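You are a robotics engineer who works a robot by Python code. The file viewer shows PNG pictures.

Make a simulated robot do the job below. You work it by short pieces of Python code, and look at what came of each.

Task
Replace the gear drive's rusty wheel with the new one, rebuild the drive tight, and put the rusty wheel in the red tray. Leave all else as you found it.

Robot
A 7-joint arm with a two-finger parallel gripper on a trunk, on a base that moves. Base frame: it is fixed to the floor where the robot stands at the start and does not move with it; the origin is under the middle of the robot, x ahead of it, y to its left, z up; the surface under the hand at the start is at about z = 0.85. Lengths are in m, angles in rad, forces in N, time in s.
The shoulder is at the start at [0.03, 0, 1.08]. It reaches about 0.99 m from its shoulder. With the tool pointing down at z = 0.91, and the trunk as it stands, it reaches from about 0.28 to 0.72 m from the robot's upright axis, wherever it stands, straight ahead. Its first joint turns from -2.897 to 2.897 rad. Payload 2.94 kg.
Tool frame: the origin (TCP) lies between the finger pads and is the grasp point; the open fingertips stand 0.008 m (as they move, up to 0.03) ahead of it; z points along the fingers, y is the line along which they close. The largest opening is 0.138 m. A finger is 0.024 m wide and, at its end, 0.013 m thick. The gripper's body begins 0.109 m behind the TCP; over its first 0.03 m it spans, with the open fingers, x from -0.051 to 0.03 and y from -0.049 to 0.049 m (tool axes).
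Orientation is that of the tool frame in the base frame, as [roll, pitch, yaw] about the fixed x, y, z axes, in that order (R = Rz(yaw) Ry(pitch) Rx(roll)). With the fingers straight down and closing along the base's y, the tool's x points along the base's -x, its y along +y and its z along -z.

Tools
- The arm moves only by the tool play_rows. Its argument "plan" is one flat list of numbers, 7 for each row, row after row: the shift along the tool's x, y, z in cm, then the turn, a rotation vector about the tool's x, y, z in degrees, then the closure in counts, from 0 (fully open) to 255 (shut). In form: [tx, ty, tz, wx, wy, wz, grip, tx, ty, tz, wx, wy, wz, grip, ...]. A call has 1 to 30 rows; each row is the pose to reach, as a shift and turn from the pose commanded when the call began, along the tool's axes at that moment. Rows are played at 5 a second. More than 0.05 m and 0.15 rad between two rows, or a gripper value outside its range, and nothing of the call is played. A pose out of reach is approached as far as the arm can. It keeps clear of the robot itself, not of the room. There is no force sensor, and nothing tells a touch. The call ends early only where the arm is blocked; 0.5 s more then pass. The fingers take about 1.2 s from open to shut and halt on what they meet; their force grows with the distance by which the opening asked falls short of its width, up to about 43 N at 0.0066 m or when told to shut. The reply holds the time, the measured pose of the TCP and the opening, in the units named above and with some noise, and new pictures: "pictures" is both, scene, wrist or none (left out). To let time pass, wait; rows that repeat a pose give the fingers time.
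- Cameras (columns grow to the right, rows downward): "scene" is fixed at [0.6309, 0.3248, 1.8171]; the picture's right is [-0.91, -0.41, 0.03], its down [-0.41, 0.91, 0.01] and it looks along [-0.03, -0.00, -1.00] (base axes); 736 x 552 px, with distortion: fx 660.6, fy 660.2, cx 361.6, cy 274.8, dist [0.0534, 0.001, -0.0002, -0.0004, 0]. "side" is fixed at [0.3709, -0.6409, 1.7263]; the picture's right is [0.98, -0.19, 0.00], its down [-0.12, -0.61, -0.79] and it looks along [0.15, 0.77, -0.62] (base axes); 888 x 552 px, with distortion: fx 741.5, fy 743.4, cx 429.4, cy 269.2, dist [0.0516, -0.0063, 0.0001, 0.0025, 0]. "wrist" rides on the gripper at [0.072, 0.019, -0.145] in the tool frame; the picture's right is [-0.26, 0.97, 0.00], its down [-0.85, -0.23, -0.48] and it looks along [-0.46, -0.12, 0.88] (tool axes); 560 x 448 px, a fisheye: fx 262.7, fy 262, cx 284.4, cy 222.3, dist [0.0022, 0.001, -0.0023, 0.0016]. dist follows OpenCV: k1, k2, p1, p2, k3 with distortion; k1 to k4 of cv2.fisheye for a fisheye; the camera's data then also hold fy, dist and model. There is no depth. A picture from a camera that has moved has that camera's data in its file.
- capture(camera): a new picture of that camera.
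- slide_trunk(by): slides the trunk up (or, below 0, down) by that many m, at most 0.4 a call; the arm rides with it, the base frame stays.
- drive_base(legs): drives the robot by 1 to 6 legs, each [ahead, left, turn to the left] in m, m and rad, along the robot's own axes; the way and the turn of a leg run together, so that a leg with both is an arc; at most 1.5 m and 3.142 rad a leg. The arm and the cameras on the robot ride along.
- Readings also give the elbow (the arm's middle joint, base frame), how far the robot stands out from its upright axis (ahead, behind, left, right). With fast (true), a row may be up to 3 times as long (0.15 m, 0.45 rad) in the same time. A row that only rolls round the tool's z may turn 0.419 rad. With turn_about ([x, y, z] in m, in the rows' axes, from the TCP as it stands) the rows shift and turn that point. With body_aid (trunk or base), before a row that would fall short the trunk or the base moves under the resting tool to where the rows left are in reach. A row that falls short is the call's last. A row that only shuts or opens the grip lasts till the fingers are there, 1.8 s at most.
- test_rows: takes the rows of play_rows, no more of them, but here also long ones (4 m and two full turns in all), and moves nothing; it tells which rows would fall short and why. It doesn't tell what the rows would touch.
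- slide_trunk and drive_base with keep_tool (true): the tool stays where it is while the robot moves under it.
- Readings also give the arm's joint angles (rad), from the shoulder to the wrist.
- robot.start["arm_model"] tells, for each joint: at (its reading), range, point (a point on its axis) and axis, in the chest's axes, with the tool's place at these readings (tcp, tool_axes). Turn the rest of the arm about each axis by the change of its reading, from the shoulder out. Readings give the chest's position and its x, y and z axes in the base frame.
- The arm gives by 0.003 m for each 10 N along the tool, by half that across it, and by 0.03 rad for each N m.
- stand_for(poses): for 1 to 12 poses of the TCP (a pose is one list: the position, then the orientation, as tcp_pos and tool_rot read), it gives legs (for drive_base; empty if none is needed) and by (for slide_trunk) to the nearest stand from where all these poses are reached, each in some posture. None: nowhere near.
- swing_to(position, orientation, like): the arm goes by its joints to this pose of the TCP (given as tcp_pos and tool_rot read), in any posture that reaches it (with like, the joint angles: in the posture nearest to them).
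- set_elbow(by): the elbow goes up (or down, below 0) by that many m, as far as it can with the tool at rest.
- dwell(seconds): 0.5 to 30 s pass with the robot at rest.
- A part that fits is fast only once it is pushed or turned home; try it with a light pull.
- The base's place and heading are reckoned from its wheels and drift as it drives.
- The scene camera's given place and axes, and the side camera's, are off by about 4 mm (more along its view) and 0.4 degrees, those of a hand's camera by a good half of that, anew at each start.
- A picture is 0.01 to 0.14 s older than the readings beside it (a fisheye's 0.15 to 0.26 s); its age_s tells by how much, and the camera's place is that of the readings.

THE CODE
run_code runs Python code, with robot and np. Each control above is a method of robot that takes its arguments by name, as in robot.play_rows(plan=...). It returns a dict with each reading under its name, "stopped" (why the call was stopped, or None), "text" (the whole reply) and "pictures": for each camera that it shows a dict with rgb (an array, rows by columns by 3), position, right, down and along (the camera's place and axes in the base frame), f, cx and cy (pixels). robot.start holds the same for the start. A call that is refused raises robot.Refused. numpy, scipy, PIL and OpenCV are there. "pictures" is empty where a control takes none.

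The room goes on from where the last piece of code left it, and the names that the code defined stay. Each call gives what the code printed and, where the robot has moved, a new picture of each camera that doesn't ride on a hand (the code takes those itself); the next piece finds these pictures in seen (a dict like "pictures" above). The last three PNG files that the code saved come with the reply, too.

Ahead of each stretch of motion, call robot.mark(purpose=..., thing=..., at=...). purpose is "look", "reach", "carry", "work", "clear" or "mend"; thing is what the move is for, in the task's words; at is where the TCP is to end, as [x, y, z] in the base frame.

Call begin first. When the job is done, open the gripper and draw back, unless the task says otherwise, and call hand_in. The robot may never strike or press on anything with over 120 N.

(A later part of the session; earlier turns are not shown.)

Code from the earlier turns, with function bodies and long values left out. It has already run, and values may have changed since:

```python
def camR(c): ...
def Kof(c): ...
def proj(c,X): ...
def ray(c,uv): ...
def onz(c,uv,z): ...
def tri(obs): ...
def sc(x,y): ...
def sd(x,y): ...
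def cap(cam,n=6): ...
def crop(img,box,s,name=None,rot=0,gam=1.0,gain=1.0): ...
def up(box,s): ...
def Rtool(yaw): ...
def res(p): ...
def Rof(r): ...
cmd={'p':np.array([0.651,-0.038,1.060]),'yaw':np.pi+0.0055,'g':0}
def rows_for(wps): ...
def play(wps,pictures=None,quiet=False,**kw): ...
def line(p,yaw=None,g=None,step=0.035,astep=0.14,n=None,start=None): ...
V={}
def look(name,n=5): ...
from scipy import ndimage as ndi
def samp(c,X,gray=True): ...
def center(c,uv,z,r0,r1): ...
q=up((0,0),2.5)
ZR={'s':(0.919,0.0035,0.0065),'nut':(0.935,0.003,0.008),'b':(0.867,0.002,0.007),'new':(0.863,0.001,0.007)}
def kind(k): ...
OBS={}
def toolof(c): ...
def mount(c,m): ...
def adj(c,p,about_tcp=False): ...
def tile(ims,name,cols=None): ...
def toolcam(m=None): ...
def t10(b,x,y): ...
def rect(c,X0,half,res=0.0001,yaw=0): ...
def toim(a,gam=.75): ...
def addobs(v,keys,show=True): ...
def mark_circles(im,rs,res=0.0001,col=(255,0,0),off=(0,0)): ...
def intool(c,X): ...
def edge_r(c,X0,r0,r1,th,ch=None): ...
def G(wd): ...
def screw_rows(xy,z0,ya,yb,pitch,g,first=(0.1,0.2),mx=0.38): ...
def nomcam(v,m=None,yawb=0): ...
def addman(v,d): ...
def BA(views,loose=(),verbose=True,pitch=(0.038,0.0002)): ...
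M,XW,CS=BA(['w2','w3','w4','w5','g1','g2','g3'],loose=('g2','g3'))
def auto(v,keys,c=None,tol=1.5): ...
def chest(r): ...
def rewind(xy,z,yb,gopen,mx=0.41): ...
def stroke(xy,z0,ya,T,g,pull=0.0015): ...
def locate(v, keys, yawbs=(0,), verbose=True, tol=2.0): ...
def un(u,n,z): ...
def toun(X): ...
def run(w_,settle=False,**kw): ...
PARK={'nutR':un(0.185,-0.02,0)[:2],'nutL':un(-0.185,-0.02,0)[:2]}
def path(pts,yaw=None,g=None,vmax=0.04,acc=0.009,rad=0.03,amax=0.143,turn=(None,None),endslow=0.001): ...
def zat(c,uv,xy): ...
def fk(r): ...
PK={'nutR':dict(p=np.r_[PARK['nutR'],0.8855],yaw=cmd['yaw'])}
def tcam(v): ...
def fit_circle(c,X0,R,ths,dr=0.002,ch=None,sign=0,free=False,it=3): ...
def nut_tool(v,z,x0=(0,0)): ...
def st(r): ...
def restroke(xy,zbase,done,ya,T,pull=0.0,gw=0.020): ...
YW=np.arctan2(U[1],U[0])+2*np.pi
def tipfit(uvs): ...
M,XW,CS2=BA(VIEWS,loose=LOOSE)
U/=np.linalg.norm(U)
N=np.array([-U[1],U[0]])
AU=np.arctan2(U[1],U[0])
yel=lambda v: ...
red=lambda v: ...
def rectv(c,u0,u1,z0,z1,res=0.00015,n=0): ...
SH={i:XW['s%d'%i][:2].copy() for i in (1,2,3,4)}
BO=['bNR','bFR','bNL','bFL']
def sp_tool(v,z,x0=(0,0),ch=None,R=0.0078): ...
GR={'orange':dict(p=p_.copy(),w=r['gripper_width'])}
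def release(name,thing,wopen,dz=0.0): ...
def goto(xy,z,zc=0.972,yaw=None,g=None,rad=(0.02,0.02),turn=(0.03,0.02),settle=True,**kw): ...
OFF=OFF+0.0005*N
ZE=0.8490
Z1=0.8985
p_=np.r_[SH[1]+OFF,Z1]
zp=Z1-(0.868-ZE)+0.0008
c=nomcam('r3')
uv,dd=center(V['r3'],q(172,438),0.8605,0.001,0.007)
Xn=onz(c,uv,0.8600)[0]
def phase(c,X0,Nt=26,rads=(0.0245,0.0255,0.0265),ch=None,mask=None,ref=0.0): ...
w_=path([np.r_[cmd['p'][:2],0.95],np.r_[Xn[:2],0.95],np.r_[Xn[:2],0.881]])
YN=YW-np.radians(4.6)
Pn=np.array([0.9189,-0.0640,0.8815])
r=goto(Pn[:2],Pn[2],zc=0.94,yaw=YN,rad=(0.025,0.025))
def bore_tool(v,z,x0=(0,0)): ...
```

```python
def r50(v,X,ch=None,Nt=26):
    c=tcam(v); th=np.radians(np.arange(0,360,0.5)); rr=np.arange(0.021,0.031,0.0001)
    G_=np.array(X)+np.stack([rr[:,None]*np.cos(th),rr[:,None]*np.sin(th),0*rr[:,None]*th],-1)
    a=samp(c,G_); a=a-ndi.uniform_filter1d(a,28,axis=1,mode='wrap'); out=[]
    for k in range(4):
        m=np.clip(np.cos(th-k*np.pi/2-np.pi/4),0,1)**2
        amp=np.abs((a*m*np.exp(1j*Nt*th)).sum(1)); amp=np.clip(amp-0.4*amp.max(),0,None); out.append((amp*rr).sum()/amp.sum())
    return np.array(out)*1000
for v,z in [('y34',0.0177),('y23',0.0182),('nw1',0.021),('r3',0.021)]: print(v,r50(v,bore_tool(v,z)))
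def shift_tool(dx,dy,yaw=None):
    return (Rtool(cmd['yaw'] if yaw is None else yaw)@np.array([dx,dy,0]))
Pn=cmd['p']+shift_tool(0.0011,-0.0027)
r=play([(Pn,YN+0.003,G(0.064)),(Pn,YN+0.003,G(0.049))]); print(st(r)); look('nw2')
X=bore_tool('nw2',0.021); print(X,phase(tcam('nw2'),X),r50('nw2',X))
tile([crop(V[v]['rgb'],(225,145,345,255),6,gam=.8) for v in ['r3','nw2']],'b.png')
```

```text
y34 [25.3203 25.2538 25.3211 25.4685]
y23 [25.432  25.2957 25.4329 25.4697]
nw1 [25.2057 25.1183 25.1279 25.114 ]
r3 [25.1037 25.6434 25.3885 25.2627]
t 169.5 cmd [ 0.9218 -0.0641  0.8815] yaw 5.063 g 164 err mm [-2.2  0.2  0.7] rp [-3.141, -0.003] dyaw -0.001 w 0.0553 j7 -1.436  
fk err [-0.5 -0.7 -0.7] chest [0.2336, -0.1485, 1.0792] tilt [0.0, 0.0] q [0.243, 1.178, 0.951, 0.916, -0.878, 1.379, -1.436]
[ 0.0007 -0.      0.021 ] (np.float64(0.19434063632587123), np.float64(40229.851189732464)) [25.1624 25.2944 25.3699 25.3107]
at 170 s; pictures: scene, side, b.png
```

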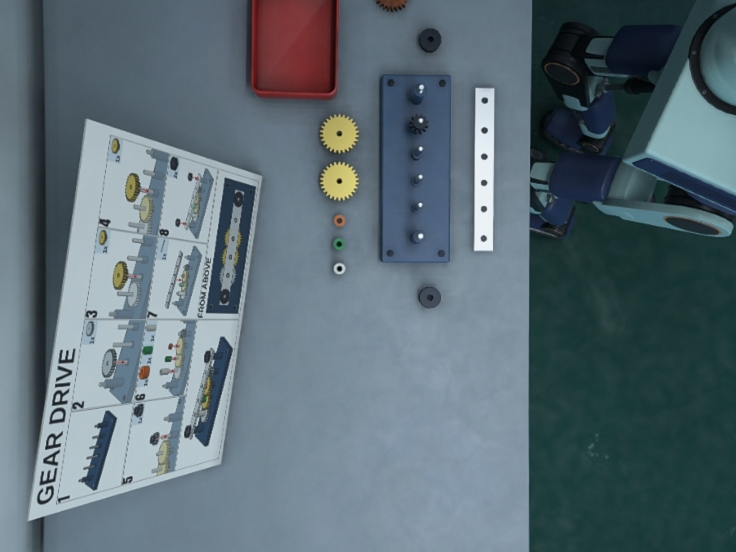

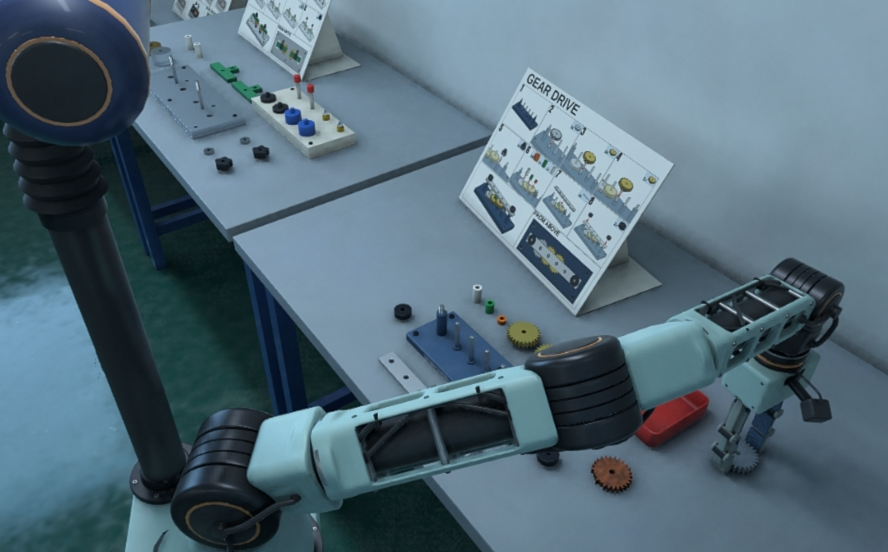

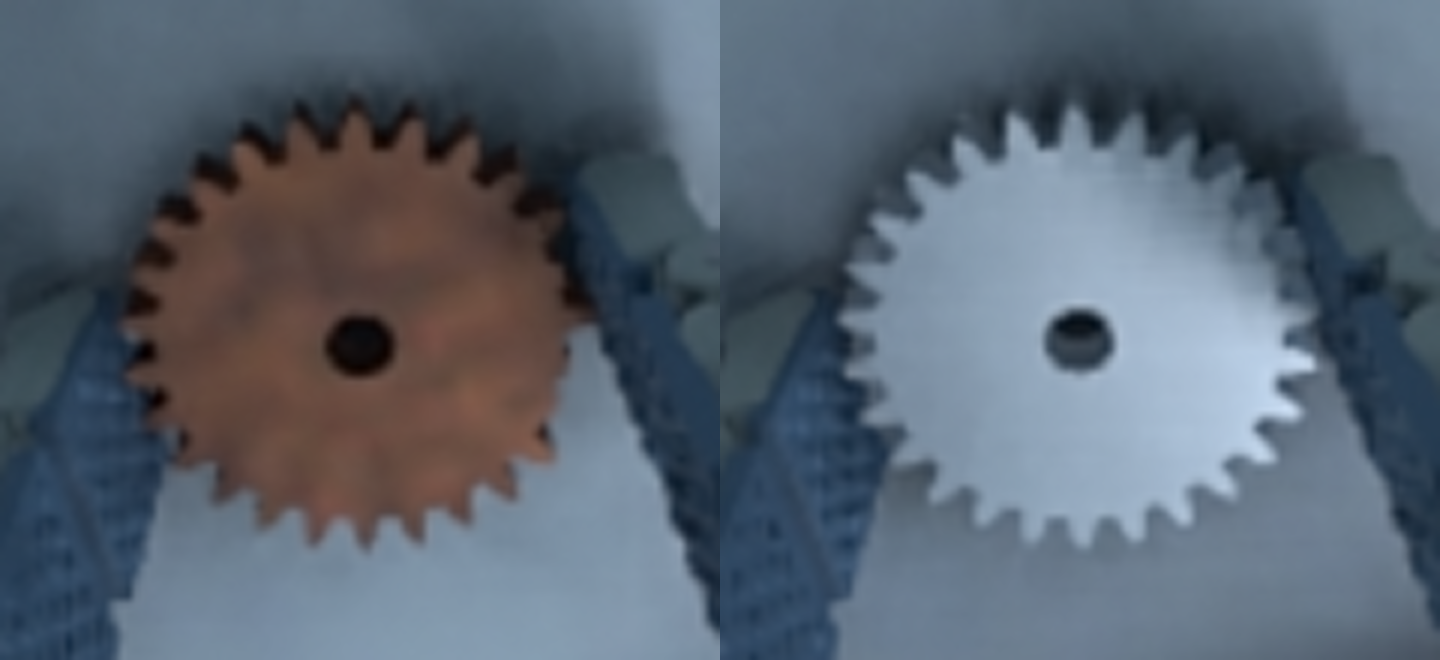

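```python
ZR['t']=(0.920,0.0012,0.0045)
for i in (1,2,3,4): XW['t%d'%i]=np.r_[SH[i],0.920]
XW['tR']=np.r_[XW['nutR'][:2],0.926]; XW['tL']=np.r_[XW['nutL'][:2],0.926]
P1=np.r_[SH[1]+OFF-0.0006*U,0.9585]
robot.mark(purpose="carry",thing="new wheel, onto shaft 1",at=[*P1[:2],0.899])
r=goto(P1[:2],P1[2],zc=0.978,yaw=YW,rad=(0.04,0.015),turn=(0.04,0.05)); look('i1')
X=bore_tool('i1',0.021); print(X,phase(tcam('i1'),X))
crop(V['i1']['rgb'],(160,0,400,340),3.5,'a.png',gam=.8)
# shaft tips in earlier views
for v in ['y31','y32','y33','y21','y22','gr1','o2','r1','r2','wh1','i1']:
    c=locate(v,BO,verbose=False); out=[]
    for k in ['t1','t2','t3','t4','tR','tL']:
        uv0=proj(c,XW[k])[0]
        if 8<uv0[1]<325:
            uv,dd=center(c,uv0,XW[k][2],0.0012,0.0045); d=onz(c,uv,XW[k][2])[0][:2]-XW[k][:2]; out.append('%s(%.1f,%.1f)'%(k,d@U*1000,d@N*1000))
    print(v,list(OBS[v]),np.round((c['pt']-V[v]['cmd']['p'])*1000,1),*out)
```

```text
t 173.8 cmd [0.5749 0.2058 0.9585] yaw 5.140 g 164 err mm [-0.5 -0.4 -1. ] rp [-3.141, 0.002] dyaw 0.001 w 0.0553 j7 -0.588  
    chest [0.2335, -0.1481, 1.0796] tilt [0.0001, 0.0001]
fk err [-0.1  0.6 -1.3] chest [0.2335, -0.1481, 1.0796] tilt [0.0001, 0.0001] q [0.003, 0.684, 1.175, 1.801, -0.695, 1.143, -0.588]
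[ 0.0007 -0.      0.021 ] (np.float64(0.19229550861955072), np.float64(74302.69306176694))
y31 ['bNR', 'bFR', 'bNL', 'bFL'] [-0.5 -0.2 -0.1] t1(0.4,-0.4) t2(0.2,-0.2) t3(0.7,-0.1) t4(0.2,-0.2) tR(0.7,0.4)
y32 ['bNR', 'bFR', 'bNL', 'bFL'] [-0.1 -0.1 -0.1] t1(0.3,-0.4) t2(0.0,-0.6) t3(0.6,-0.1) t4(-0.2,-0.5) tR(0.6,0.5)
y33 ['bNR', 'bFR', 'bNL'] [-0.5 -0.2 -2.5] t1(0.5,-0.2) t2(0.5,-4.4) t3(-2.4,-3.1) t4(-0.1,0.1) tR(0.6,0.3) tL(-0.2,0.2)
y21 ['bFR', 'bNL', 'bFL'] [ 0.4 -0.5  0.8] t1(0.4,-0.2) t2(0.5,-0.2) t3(0.7,0.4) t4(0.0,-0.3) tR(1.2,0.2) tL(0.9,0.2)
y22 ['bFR', 'bNL', 'bFL'] [ 0.1 -0.4  0.9] t1(0.2,-0.2) t2(0.5,-0.1) t3(1.0,0.1) t4(0.1,-0.2) tR(0.9,0.4) tL(1.2,0.2)
gr1 ['bFR', 'bFL'] [-0.  -0.3  1.8] t1(0.2,-0.4) t2(0.3,-0.6) t3(0.4,-0.6) t4(-0.1,-0.5) tR(0.7,0.2) tL(0.5,-0.1)
o2 ['bNR', 'bFR', 'bNL', 'bFL'] [0.1 0.  0.4] t1(1.0,-0.8) t2(0.7,-0.9) t3(0.9,-0.9) t4(-0.7,-1.3) tR(0.6,0.2)
r1 ['bNL', 'bFL'] [-0.2 -0.5  1.8] t1(0.2,-0.3) t2(-0.1,-0.8) t3(-0.4,-0.5) t4(-0.9,-0.3) tL(0.9,0.0)
r2 ['bNL', 'bFL'] [ 0.2 -2.6  3.4] t1(0.6,-0.7) t2(1.0,-1.2) t3(1.6,-0.8) t4(1.9,-0.6) tL(0.4,-0.3)
wh1 ['bFL'] [-0.2  0.6  1.8] t1(-0.4,-0.5) t2(-0.5,-0.5) t3(-1.2,-0.1) t4(-1.7,0.3) tL(-0.9,-0.1)
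i1 ['bNL', 'bFL'] [-0.1  0.1 -1.3] t1(-0.2,5.2) t2(-0.2,-1.0) t3(-0.8,-1.3) t4(-1.5,-1.5) tL(-0.3,0.1)
at 174 s; pictures: scene, side, a.png
```

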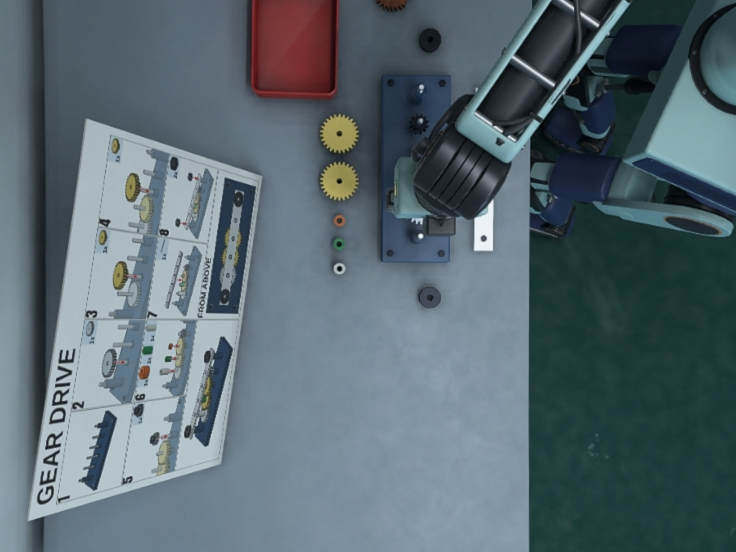

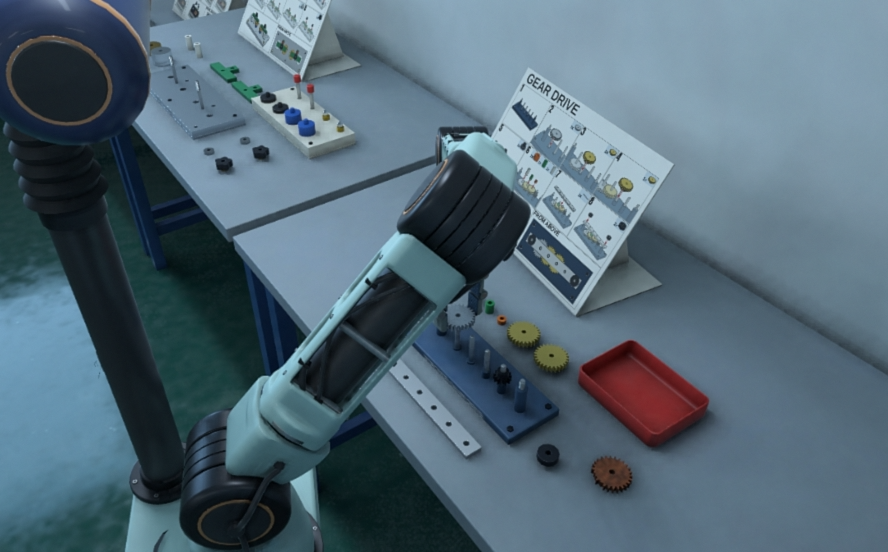

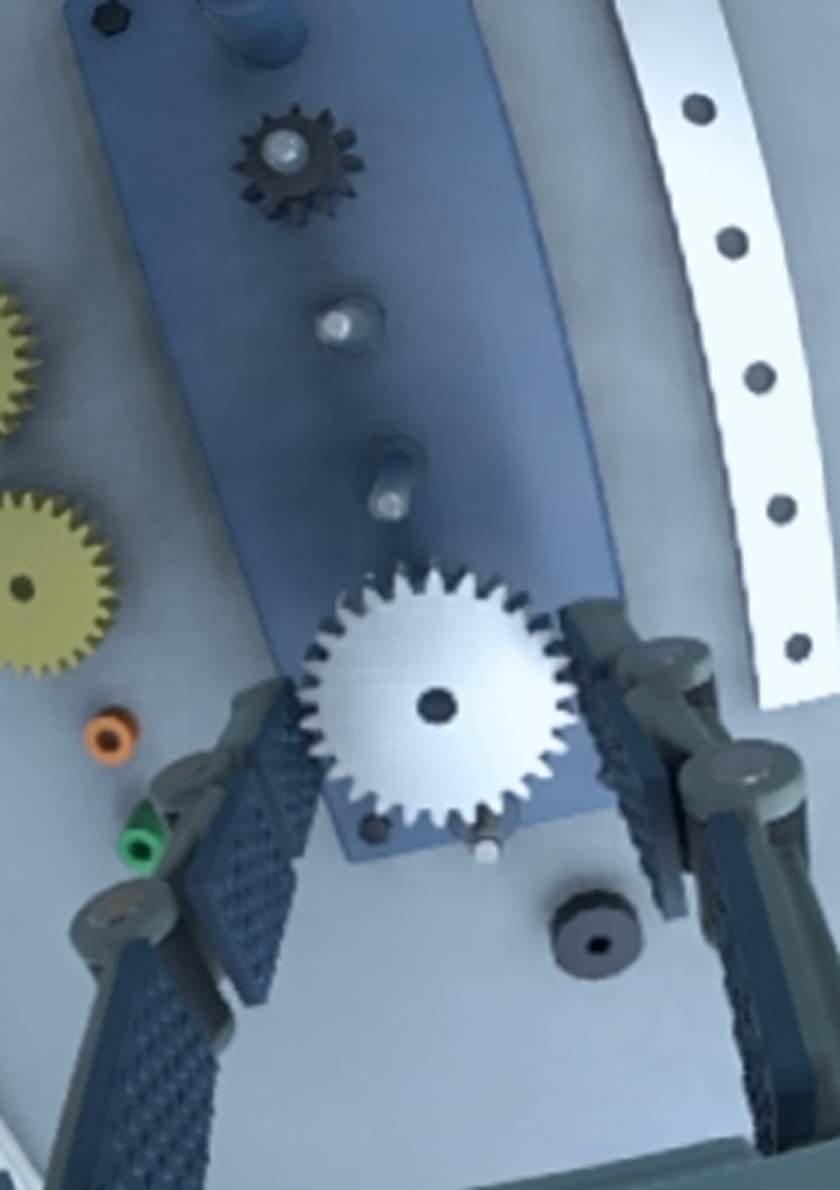

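```python
for k,(du,dn) in {'t1':(.3,-.3),'t2':(.3,-.3),'t3':(.6,-.1),'t4':(0,-.3),'tR':(.8,.3),'tL':(.8,.1)}.items():
    base=SH[int(k[1])] if k[1].isdigit() else XW['nut'+k[1]][:2]
    XW[k]=np.r_[base+(du*U+dn*N)/1000,0.920 if k[1].isdigit() else 0.926]
def resid(v):
    c=CS[v]; return {k:np.round(proj(c,XW[k])[0]-uv,1).tolist() for k,uv in OBS[v].items()}
for v,ks,z in [('r1',['t1','t2','t3','t4','tL','bNL','bFL'],0.878),('r2',['t1','t2','t3','t4','tL','bNL','bFL'],0.878),('i1',['t2','t3','t4','tL','bFL'],0.921)]:
    c=locate(v,ks); print(resid(v)); print('  shaft in tool',intool(c,np.r_[SH[1],z]))
```

```text
r1 ['t1', 't2', 't3', 't4', 'tL', 'bNL', 'bFL'] d [ 0.0001 -0.0011  0.0027  0.0001  0.0005 -0.0036] tcp [0.5753 0.2041 0.9012] cost 6.5
{'t1': [0.2, 0.1], 't2': [-0.5, 0.2], 't3': [-0.5, -0.4], 't4': [0.5, 0.0], 'tL': [0.1, -0.1], 'bNL': [-0.2, 0.1], 'bFL': [0.2, -0.1]}
  shaft in tool [-0.0008 -0.0003  0.0232]
r2 ['t1', 't2', 't3', 't4', 'tL', 'bNL', 'bFL'] d [ 0.0003 -0.0013  0.0019 -0.0004  0.0019 -0.0016] tcp [0.5755 0.204  0.9004] cost 8.7
{'t1': [0.2, 0.1], 't2': [-0.5, 0.2], 't3': [-0.2, -0.3], 't4': [1.0, 0.1], 'tL': [-0.1, -0.0], 'bNL': [0.8, -0.1], 'bFL': [-0.1, -0.0]}
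  shaft in tool [-0.001  -0.0002  0.0224]
i1 ['t2', 't3', 't4', 'tL', 'bFL'] d [ 0.0007 -0.0009 -0.0004  0.0007  0.0004  0.0007] tcp [0.5756 0.2049 0.9581] cost 5.7
{'t2': [0.1, 0.7], 't3': [-0.4, -0.1], 't4': [0.2, -0.1], 'tL': [-0.1, -0.5], 'bFL': [0.1, 0.2]}
  shaft in tool [-0.0002  0.0003  0.0371]
at 174 s; pictures: none, as the robot has not moved
```

```python
def zerr(r): return 0.5*((fk(r)[0][2]-cmd['p'][2])+(r['tcp_pos'][2]-cmd['p'][2]))
def down(xy,zs,g=None,yaw=None):
    r=play([(np.r_[xy,z],cmd['yaw'] if yaw is None else yaw,cmd['g'] if g is None else g) for z in zs]); print(st(r),'zerr %.1f'%(zerr(r)*1000)); return r
xy=(cmd['p']+shift_tool(-0.00045,0.0003))[:2]
r=down(xy,[0.955,0.951,0.948,0.9455])
if zerr(r)<0.0012:
    r=down(xy,[0.940,0.930,0.918,0.908,0.902,0.8995,0.8985])
look('i2')
X=bore_tool('i2',0.021); print(X,phase(tcam('i2'),X))
tile([crop(V[v]['rgb'],(225,145,345,255),6,gam=.8) for v in ['r2','i2']],'b.png')
```

```text
t 174.9 cmd [0.5745 0.2061 0.9455] yaw 5.140 g 164 err mm [-0.3 -0.5 -0.5] rp [-3.139, -0.003] dyaw -0.000 w 0.0553 j7 -0.572  
fk err [-0.1 -0.1 -1.1] chest [0.2337, -0.1483, 1.0796] tilt [0.0004, -0.0001] q [-0.01, 0.695, 1.154, 1.819, -0.714, 1.115, -0.572] zerr -0.8
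t 176.4 cmd [0.5745 0.2061 0.8985] yaw 5.140 g 164 err mm [ 0.5 -0.4  1.5] rp [-3.141, -0.001] dyaw -0.001 w 0.0553 j7 -0.531  
fk err [0.6 0.4 1.4] chest [0.2333, -0.1486, 1.0797] tilt [0.0, -0.0005] q [-0.059, 0.75, 1.073, 1.855, -0.778, 1.026, -0.531] zerr 1.4
[ 0.0004 -0.0005  0.021 ] (np.float64(0.06750042117469332), np.float64(66714.16076514132))
at 176 s; pictures: scene, side, b.png
```

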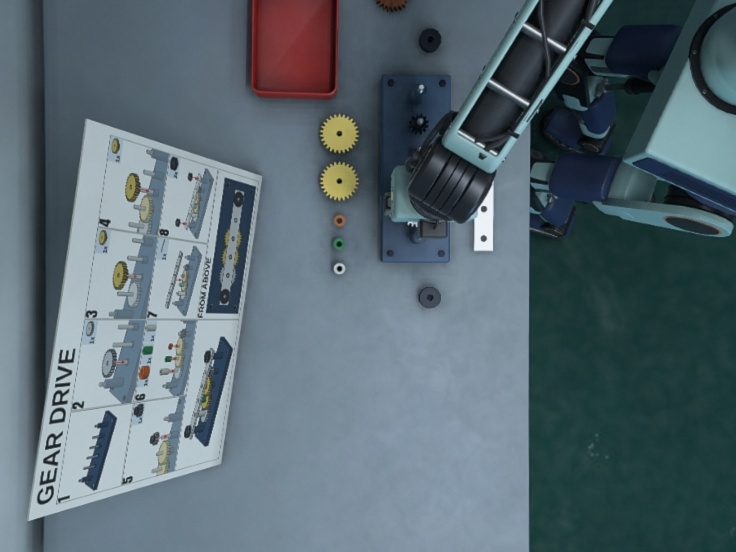

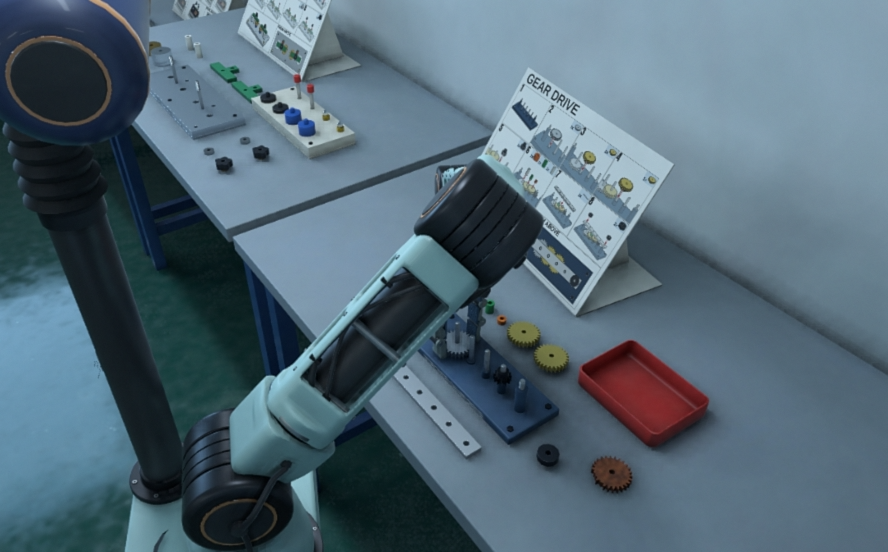

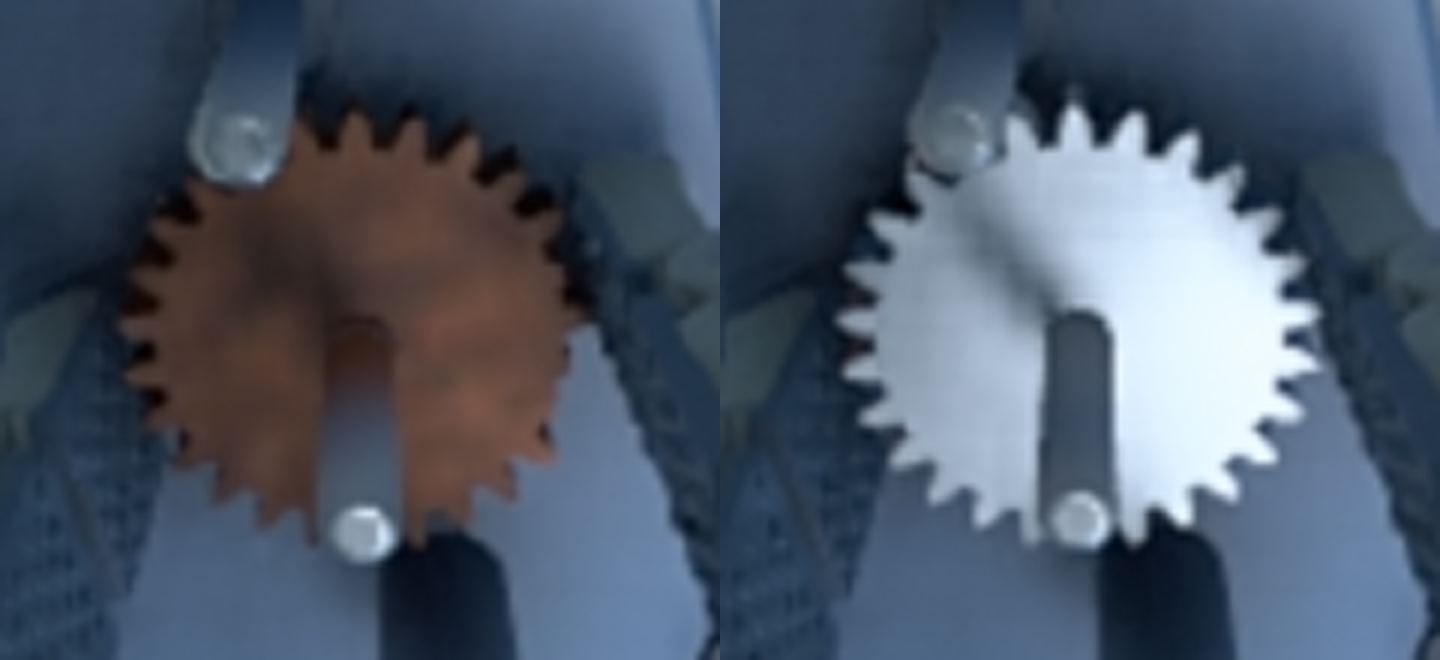

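```python
r=release('new','new wheel',0.070,dz=0.0012); print(st(r))
c=locate('new_rel',['t1','t2','t3','t4','tL','bNL','bFL'])
print(phase(c,np.r_[SH[1],0.878],ref=AU), phase(CS['r1'],np.r_[SH[1],0.878],ref=AU,ch=red))
tile([mark_circles(toim(rect(CS[v],np.r_[SH[1],0.878],0.035,0.0001,AU)),[0.028,0.004]) for v in ['r1','new_rel']],'b.png')
pk=PK['w2']['p']
robot.mark(purpose="reach",thing="second yellow wheel",at=pk.tolist())
r=goto(pk[:2],pk[2]+0.0003,zc=0.968); look('j1')
X=bore_tool('j1',0.018); print(X,phase(tcam('j1'),X))
crop(V['j1']['rgb'],(0,0,560,448),2.5,'a.png')
```

```text
t 177.1 cmd [0.5745 0.2061 0.8997] yaw 5.140 g 125 err mm [-1.   1.  -1.2] rp [-3.142, -0.002] dyaw 0.001 w 0.0693 j7 -0.527  
fk err [-0.3  1.5 -1. ] chest [0.2334, -0.1482, 1.0795] tilt [0.0, -0.0001] q [-0.063, 0.752, 1.072, 1.855, -0.78, 1.026, -0.527]
new_rel ['t1', 't2', 't3', 't4', 'tL', 'bNL', 'bFL'] d [ 0.0001  0.0001 -0.     -0.0001 -0.0005 -0.0022] tcp [0.5745 0.2062 0.8997] cost 8.7
(np.float64(-0.11902580749454511), np.float64(77693.98150189623)) (np.float64(-0.16715270713687996), np.float64(11859.921583941528))
t 179.8 cmd [0.6906 0.2169 0.8874] yaw 5.140 g 125 err mm [-1.1  0.2 -0.6] rp [-3.142, -0.002] dyaw 0.001 w 0.0693 j7 -0.749  
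    chest [0.2334, -0.1481, 1.0795] tilt [0.0, 0.0001]
fk err [-0.7  0.5 -1.3] chest [0.2334, -0.1481, 1.0795] tilt [0.0, 0.0001] q [-0.098, 0.944, 0.995, 1.496, -0.834, 1.164, -0.749]
[-0.0004 -0.001   0.018 ] (np.float64(0.0535640995451654), np.float64(59676.46962890743))
at 180 s; pictures: scene, side, b.png, a.png
```

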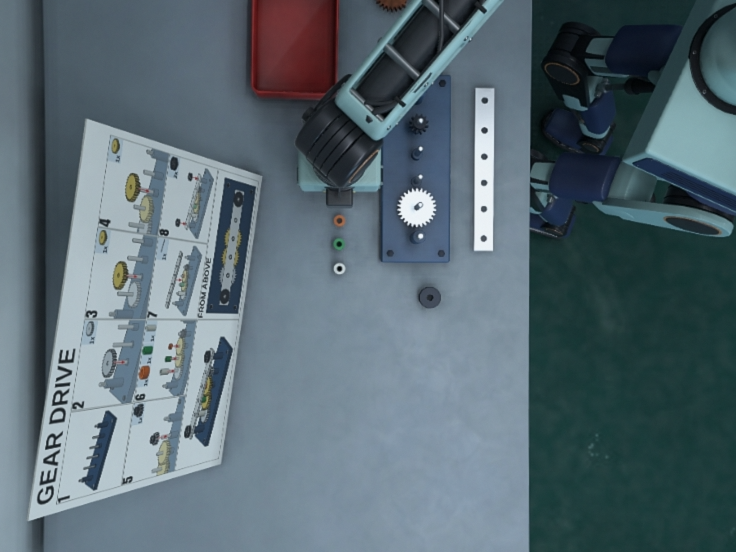

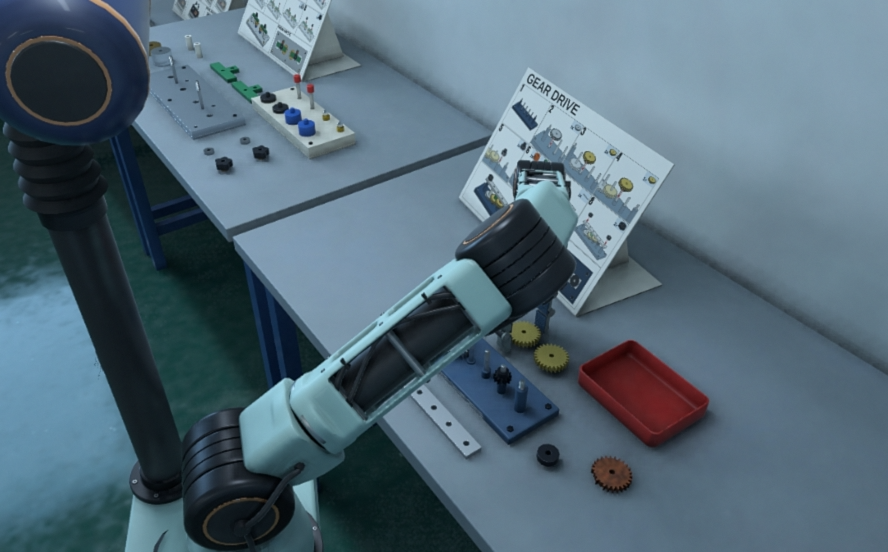

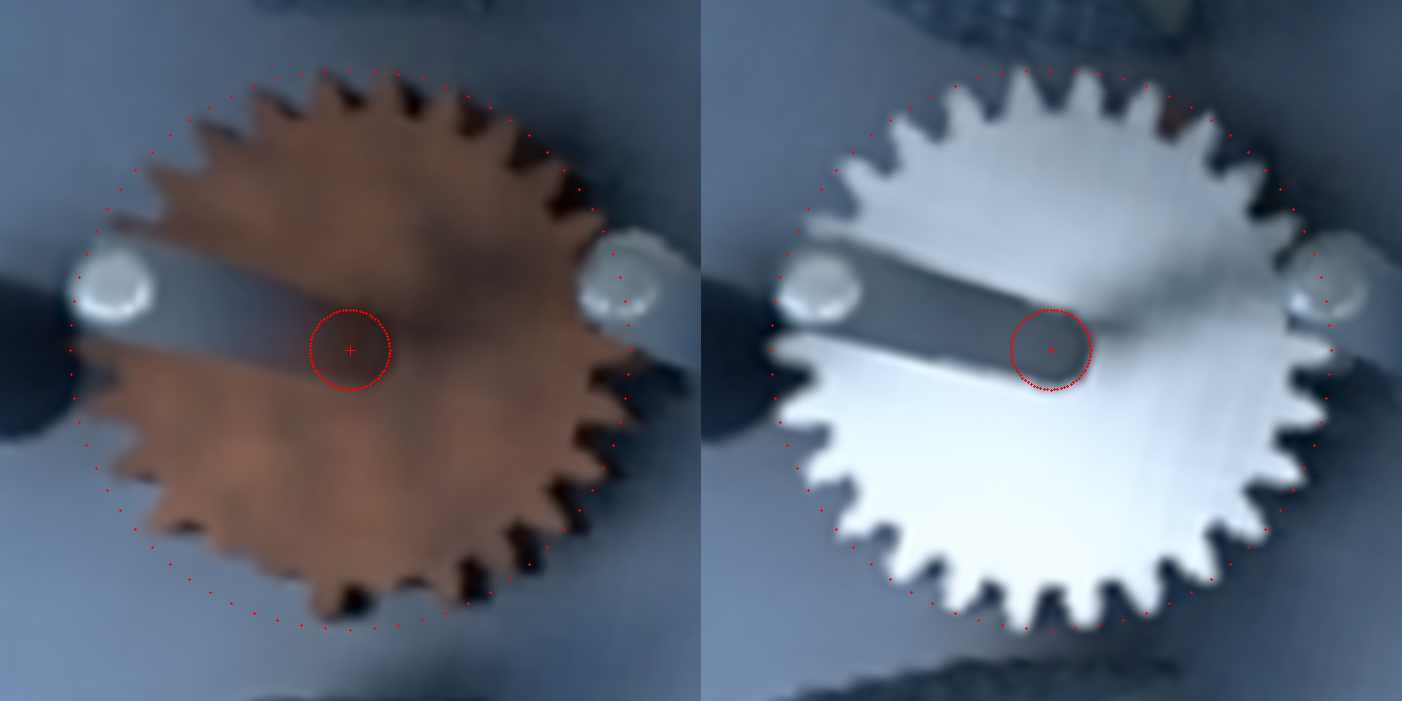

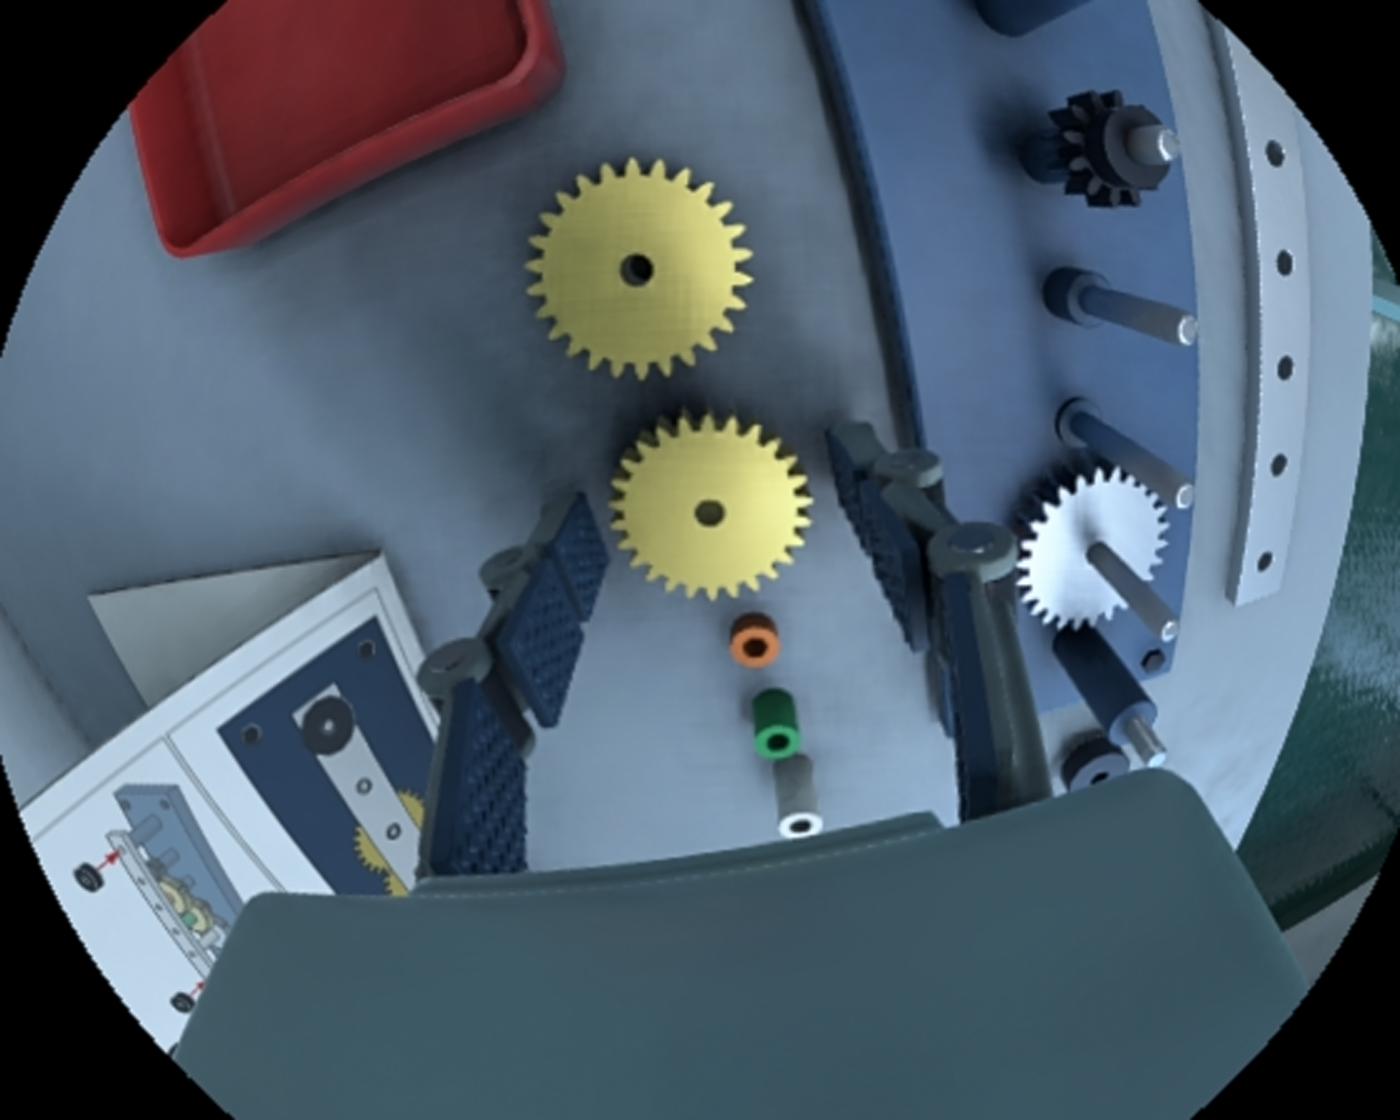

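```python
p_=cmd['p']+shift_tool(0,-0.0008)+[0,0,0.0008]
r=play([(p_,YW,G(0.063)),(p_,YW,G(0.049))]); print(st(r)); look('j2')
assert 0.054<r['gripper_width']<0.057
Xb=bore_tool('j2',0.018); print(Xb,phase(tcam('j2'),Xb),r50('j2',Xb))
P2=np.r_[SH[2]+OFF,0.9665]
robot.mark(purpose="carry",thing="second yellow wheel, onto shaft 2",at=[*P2[:2],0.907])
r=goto(P2[:2],P2[2],zc=0.982,rad=(0.035,0.012)); look('j3')
Xb=bore_tool('j3',0.018); print(Xb,phase(tcam('j3'),Xb),r50('j3',Xb))
for v,ks,z in [('y22',['t1','t2','t3','t4','tR','tL','bNL','bFL','bFR'],0.889),('j3',['t3','t4','tR','tL','bFL','bNL','bFR','bNR'],0.921)]:
    c=locate(v,ks); print(resid(v)); print('  shaft in tool',intool(c,np.r_[SH[2],z]))
print(phase(CS['j3'],np.r_[SH[1],0.878],ref=AU,mask=lambda th:np.cos(th)<-0.3))
crop(V['j3']['rgb'],(160,0,400,340),3.5,'a.png',gam=.8)
```

```text
t 180.7 cmd [0.6914 0.2172 0.8882] yaw 5.140 g 164 err mm [ 0.5 -0.3 -1.3] rp [-3.142, -0.002] dyaw 0.001 w 0.0551 j7 -0.752  
fk err [-0.4  0.3 -0.9] chest [0.2334, -0.1481, 1.0795] tilt [0.0, 0.0] q [-0.099, 0.944, 0.995, 1.491, -0.833, 1.168, -0.752]
[-0.0003 -0.0003  0.018 ] (np.float64(0.06085205499650018), np.float64(48120.67252960344)) [25.488  25.3802 25.5462 25.5644]
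t 183.3 cmd [0.5909 0.1707 0.9665] yaw 5.140 g 164 err mm [-0.6 -0.  -1.8] rp [-3.142, -0.002] dyaw 0.001 w 0.0551 j7 -0.67  
    chest [0.2334, -0.1481, 1.0799] tilt [0.0001, 0.0001]
fk err [-0.4 -0.  -1. ] chest [0.2334, -0.1481, 1.0799] tilt [0.0001, 0.0001] q [0.126, 0.641, 1.208, 1.847, -0.667, 1.134, -0.67]
[-0.0003 -0.0003  0.018 ] (np.float64(0.14113347353110073), np.float64(64010.37178660893)) [25.4625 25.7495 25.6531 25.4283]
y22 ['t1', 't2', 't3', 't4', 'tR', 'tL', 'bNL', 'bFL', 'bFR'] d [-0.0001 -0.0003  0.0009 -0.0011 -0.0015 -0.004 ] tcp [0.5908 0.1704 0.9072] cost 3.2
{'t1': [-0.1, -0.3], 't2': [0.1, -0.0], 't3': [0.3, 0.3], 't4': [-0.2, -0.2], 'tR': [0.0, 0.1], 'tL': [0.0, 0.2], 'bNL': [-0.1, 0.0], 'bFL': [0.0, -0.1], 'bFR': [-0.0, -0.0]}
  shaft in tool [-0.     -0.0001  0.0182]
j3 ['t3', 't4', 'tR', 'bFL', 'bNL', 'bFR', 'bNR'] d [ 0.0002 -0.0014  0.0003 -0.0002  0.0007 -0.0025] tcp [0.5911 0.1694 0.9668] cost 2.9
{'t3': [-0.1, -0.3], 't4': [0.4, 0.2], 'tR': [-0.2, -0.0], 'bFL': [0.3, -0.0], 'bNL': [-0.2, 0.1], 'bFR': [-0.0, -0.1], 'bNR': [0.0, 0.0]}
  shaft in tool [-0.0011 -0.0004  0.0458]
(np.float64(0.27830605105068573), np.float64(3300.195387772132))
at 183 s; pictures: scene, side, a.png
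```

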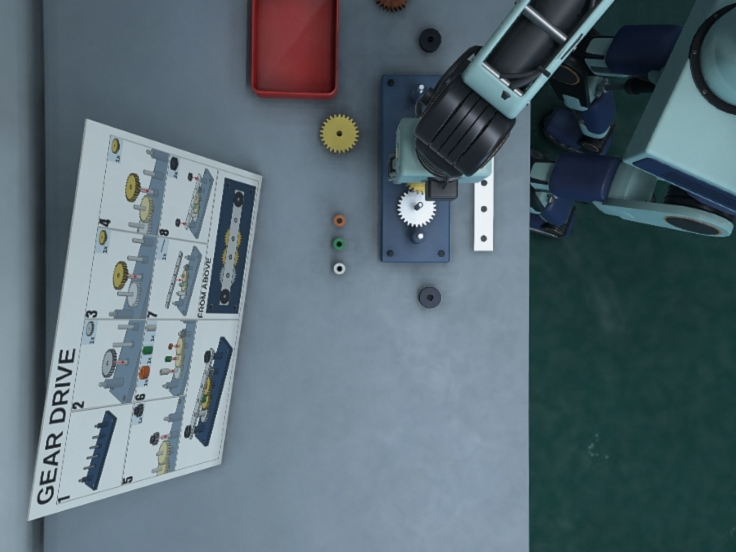

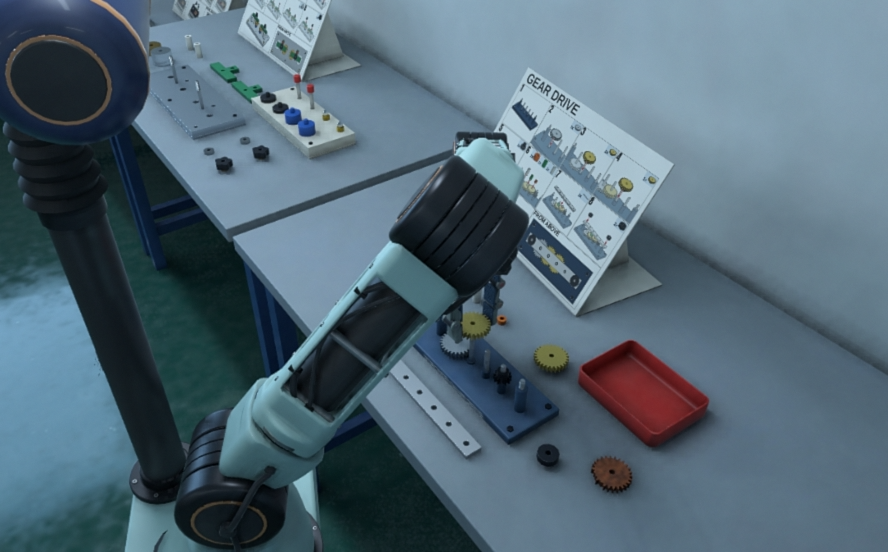

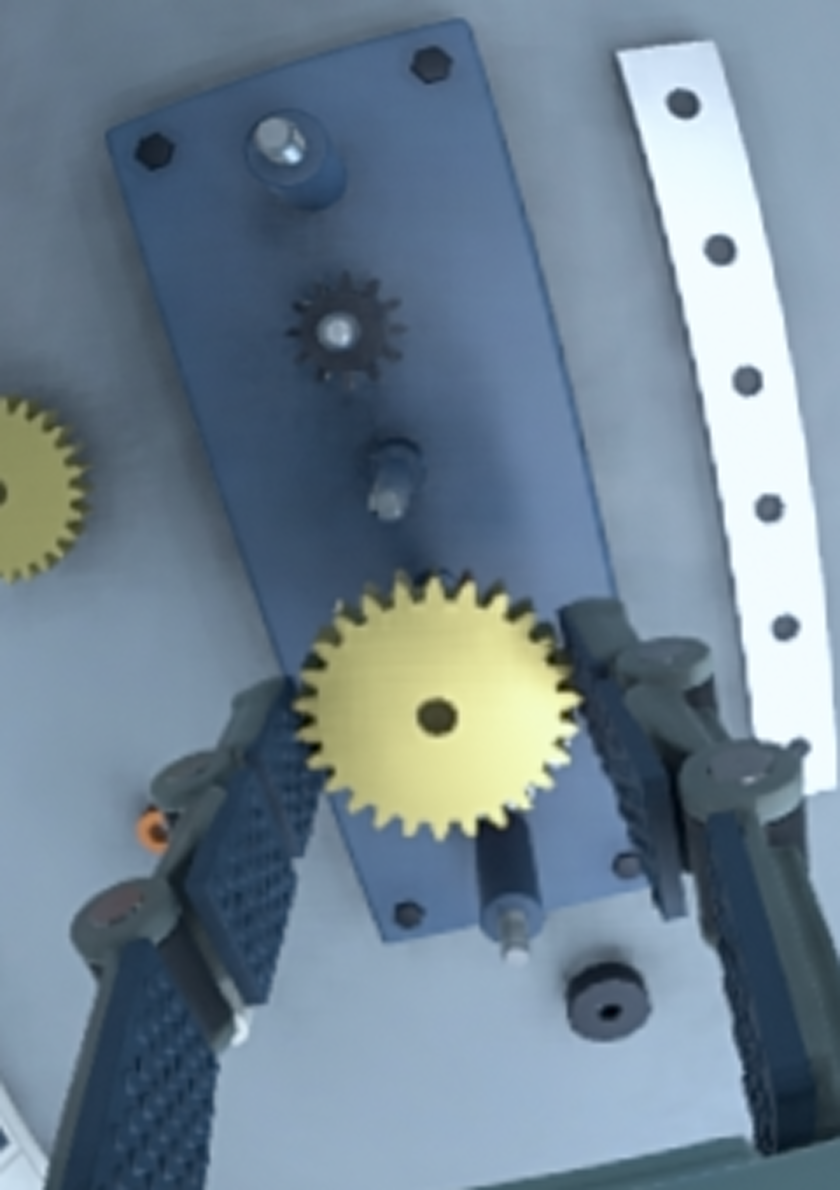

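```python
xy=(cmd['p']+shift_tool(-0.0008,-0.0002))[:2]
r=down(xy,[0.963,0.959,0.9555,0.9525])
ok=zerr(r)<0.0012
if ok:
    r=down(xy,[0.947,0.937,0.927,0.920,0.916,0.9135,0.9115]); ok=zerr(r)<0.0018
if ok:
    r=down(xy,[0.909,0.907,0.9055])
look('j4')
c=locate('j4',['t1','t2','t3','t4','tR','tL','bNL','bFL','bFR'])
tile([crop(V[v]['rgb'],(225,145,345,285),6,gam=.8) for v in ['y22','j4']],'b.png')
```

```text
t 184.4 cmd [0.5907 0.1715 0.9525] yaw 5.140 g 164 err mm [-0.7 -0.9 -0.3] rp [-3.142, -0.002] dyaw 0.001 w 0.0551 j7 -0.656  
fk err [-0.7  0.4  0.6] chest [0.2335, -0.148, 1.0799] tilt [0.0002, 0.0002] q [0.108, 0.656, 1.185, 1.859, -0.684, 1.11, -0.656] zerr 0.1
t 186.1 cmd [0.5907 0.1715 0.9115] yaw 5.140 g 164 err mm [-0.5 -0.8  0. ] rp [-3.142, -0.002] dyaw 0.002 w 0.0551 j7 -0.613  
fk err [-0.1  0.  -1.2] chest [0.2335, -0.1481, 1.0799] tilt [0.0001, 0.0001] q [0.059, 0.709, 1.107, 1.899, -0.75, 1.025, -0.613] zerr -0.6
t 186.7 cmd [0.5907 0.1715 0.9055] yaw 5.140 g 164 err mm [-0.6 -1.4  0.8] rp [-3.142, -0.002] dyaw 0.002 w 0.0551 j7 -0.606  
fk err [-0.3  0.4  0.7] chest [0.2334, -0.1482, 1.08] tilt [0.0001, 0.0] q [0.052, 0.714, 1.098, 1.902, -0.757, 1.016, -0.606] zerr 0.8
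j4 ['t1', 't2', 't3', 't4', 'tR', 'bNL', 'bFL'] d [ 0.0003 -0.0009  0.003  -0.     -0.0012 -0.0012] tcp [0.591  0.1706 0.9085] cost 2.9
at 187 s; pictures: scene, side, b.png
```

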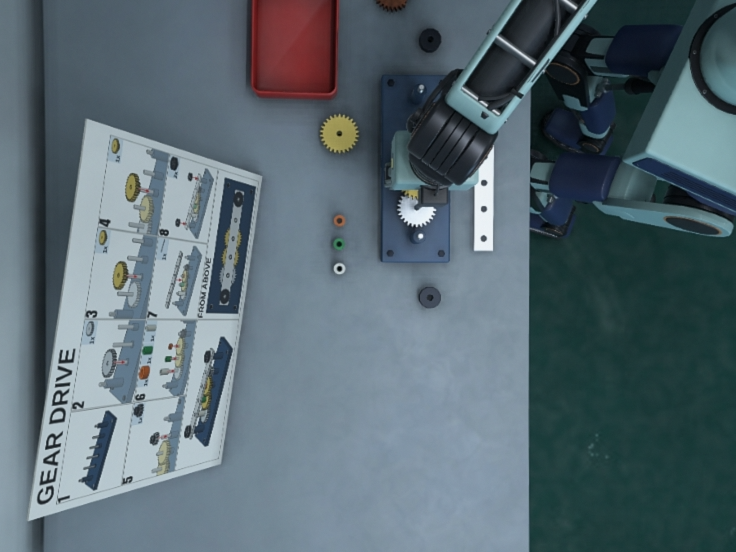

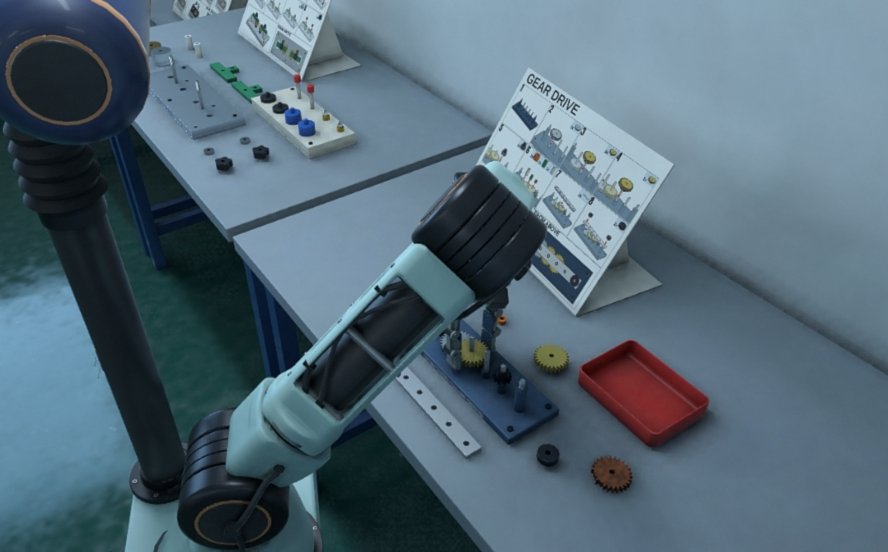

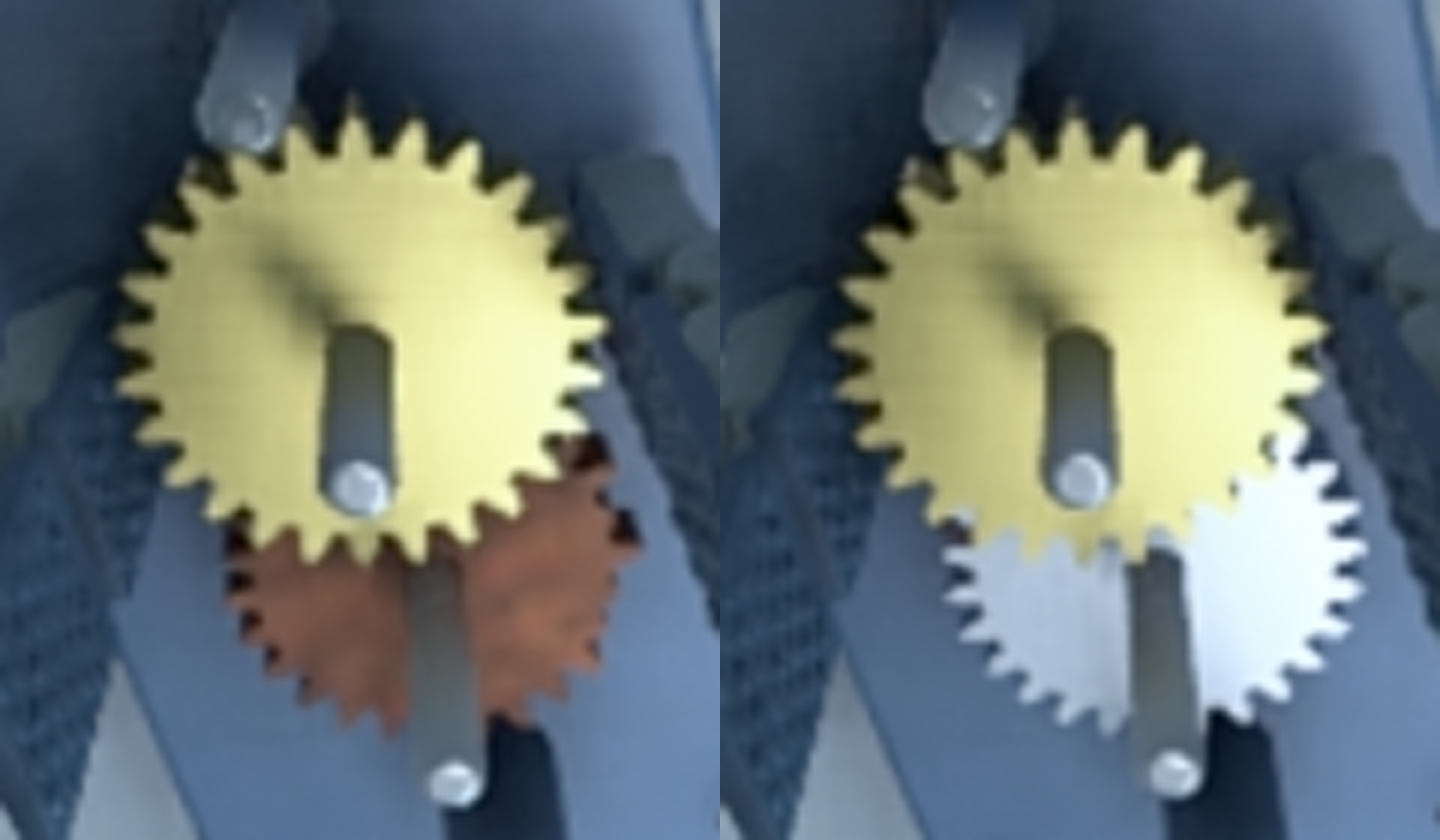

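```python
r=release('w2on','second yellow wheel',0.070); print(st(r))
c=locate('w2on_rel',['t1','t2','t3','t4','tR','tL','bNL','bFL','bFR']); locate('y21',['t1','t2','t3','t4','tR','tL','bNL','bFL','bFR'])
print(phase(c,np.r_[SH[2],0.889],ref=AU,ch=yel))
tile([mark_circles(toim(rect(CS[v],np.r_[SH[2],0.889],0.035,0.0001,AU)),[0.028,0.004]) for v in ['y21','w2on_rel']],'b.png')
pk=PK['w3']['p']
robot.mark(purpose="reach",thing="top yellow wheel",at=pk.tolist())
r=goto(pk[:2],pk[2]+0.001,zc=0.968); look('k1')
X=bore_tool('k1',0.0177); print(X,phase(tcam('k1'),X),r50('k1',X))
tile([crop(V[v]['rgb'],(380,60,520,320),4.5,gam=.8) for v in ['y34','k1']],'a.png')
```

```text
t 187.5 cmd [0.5907 0.1715 0.9055] yaw 5.140 g 125 err mm [ 0.2 -0.3 -0.2] rp [-3.142, -0.002] dyaw 0.002 w 0.0699 j7 -0.606  
fk err [-0.6  0.7 -0.9] chest [0.2334, -0.1481, 1.0799] tilt [0.0, 0.0] q [0.051, 0.716, 1.096, 1.904, -0.759, 1.012, -0.606]
w2on_rel ['t1', 't2', 't3', 't4', 'tR', 'tL', 'bNL', 'bFL', 'bFR'] d [ 0.0002 -0.0009 -0.     -0.0001 -0.0009 -0.0008] tcp [0.5909 0.1707 0.9055] cost 11.6
y21 ['t1', 't2', 't3', 't4', 'tR', 'tL', 'bNL', 'bFL', 'bFR'] d [ 0.0003 -0.0005  0.0008 -0.0009 -0.0006 -0.003 ] tcp [0.5913 0.1703 0.9076] cost 5.3
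(np.float64(0.05385311835446604), np.float64(25524.228956267863))
t 190.4 cmd [0.7188 0.155  0.8883] yaw 5.140 g 125 err mm [ 0.6  0.4 -0.1] rp [-3.142, -0.002] dyaw 0.002 w 0.0699 j7 -0.852  
    chest [0.2334, -0.1481, 1.0797] tilt [0.0001, 0.0]
fk err [ 0.4  0.3 -0.3] chest [0.2334, -0.1481, 1.0797] tilt [0.0001, 0.0] q [0.051, 0.916, 1.007, 1.557, -0.831, 1.145, -0.852]
[ 0.0002 -0.0002  0.0177] (np.float64(0.1986390145766133), np.float64(55333.925316818364)) [25.3152 25.1347 24.9909 25.1529]
at 190 s; pictures: scene, side, b.png, a.png
```

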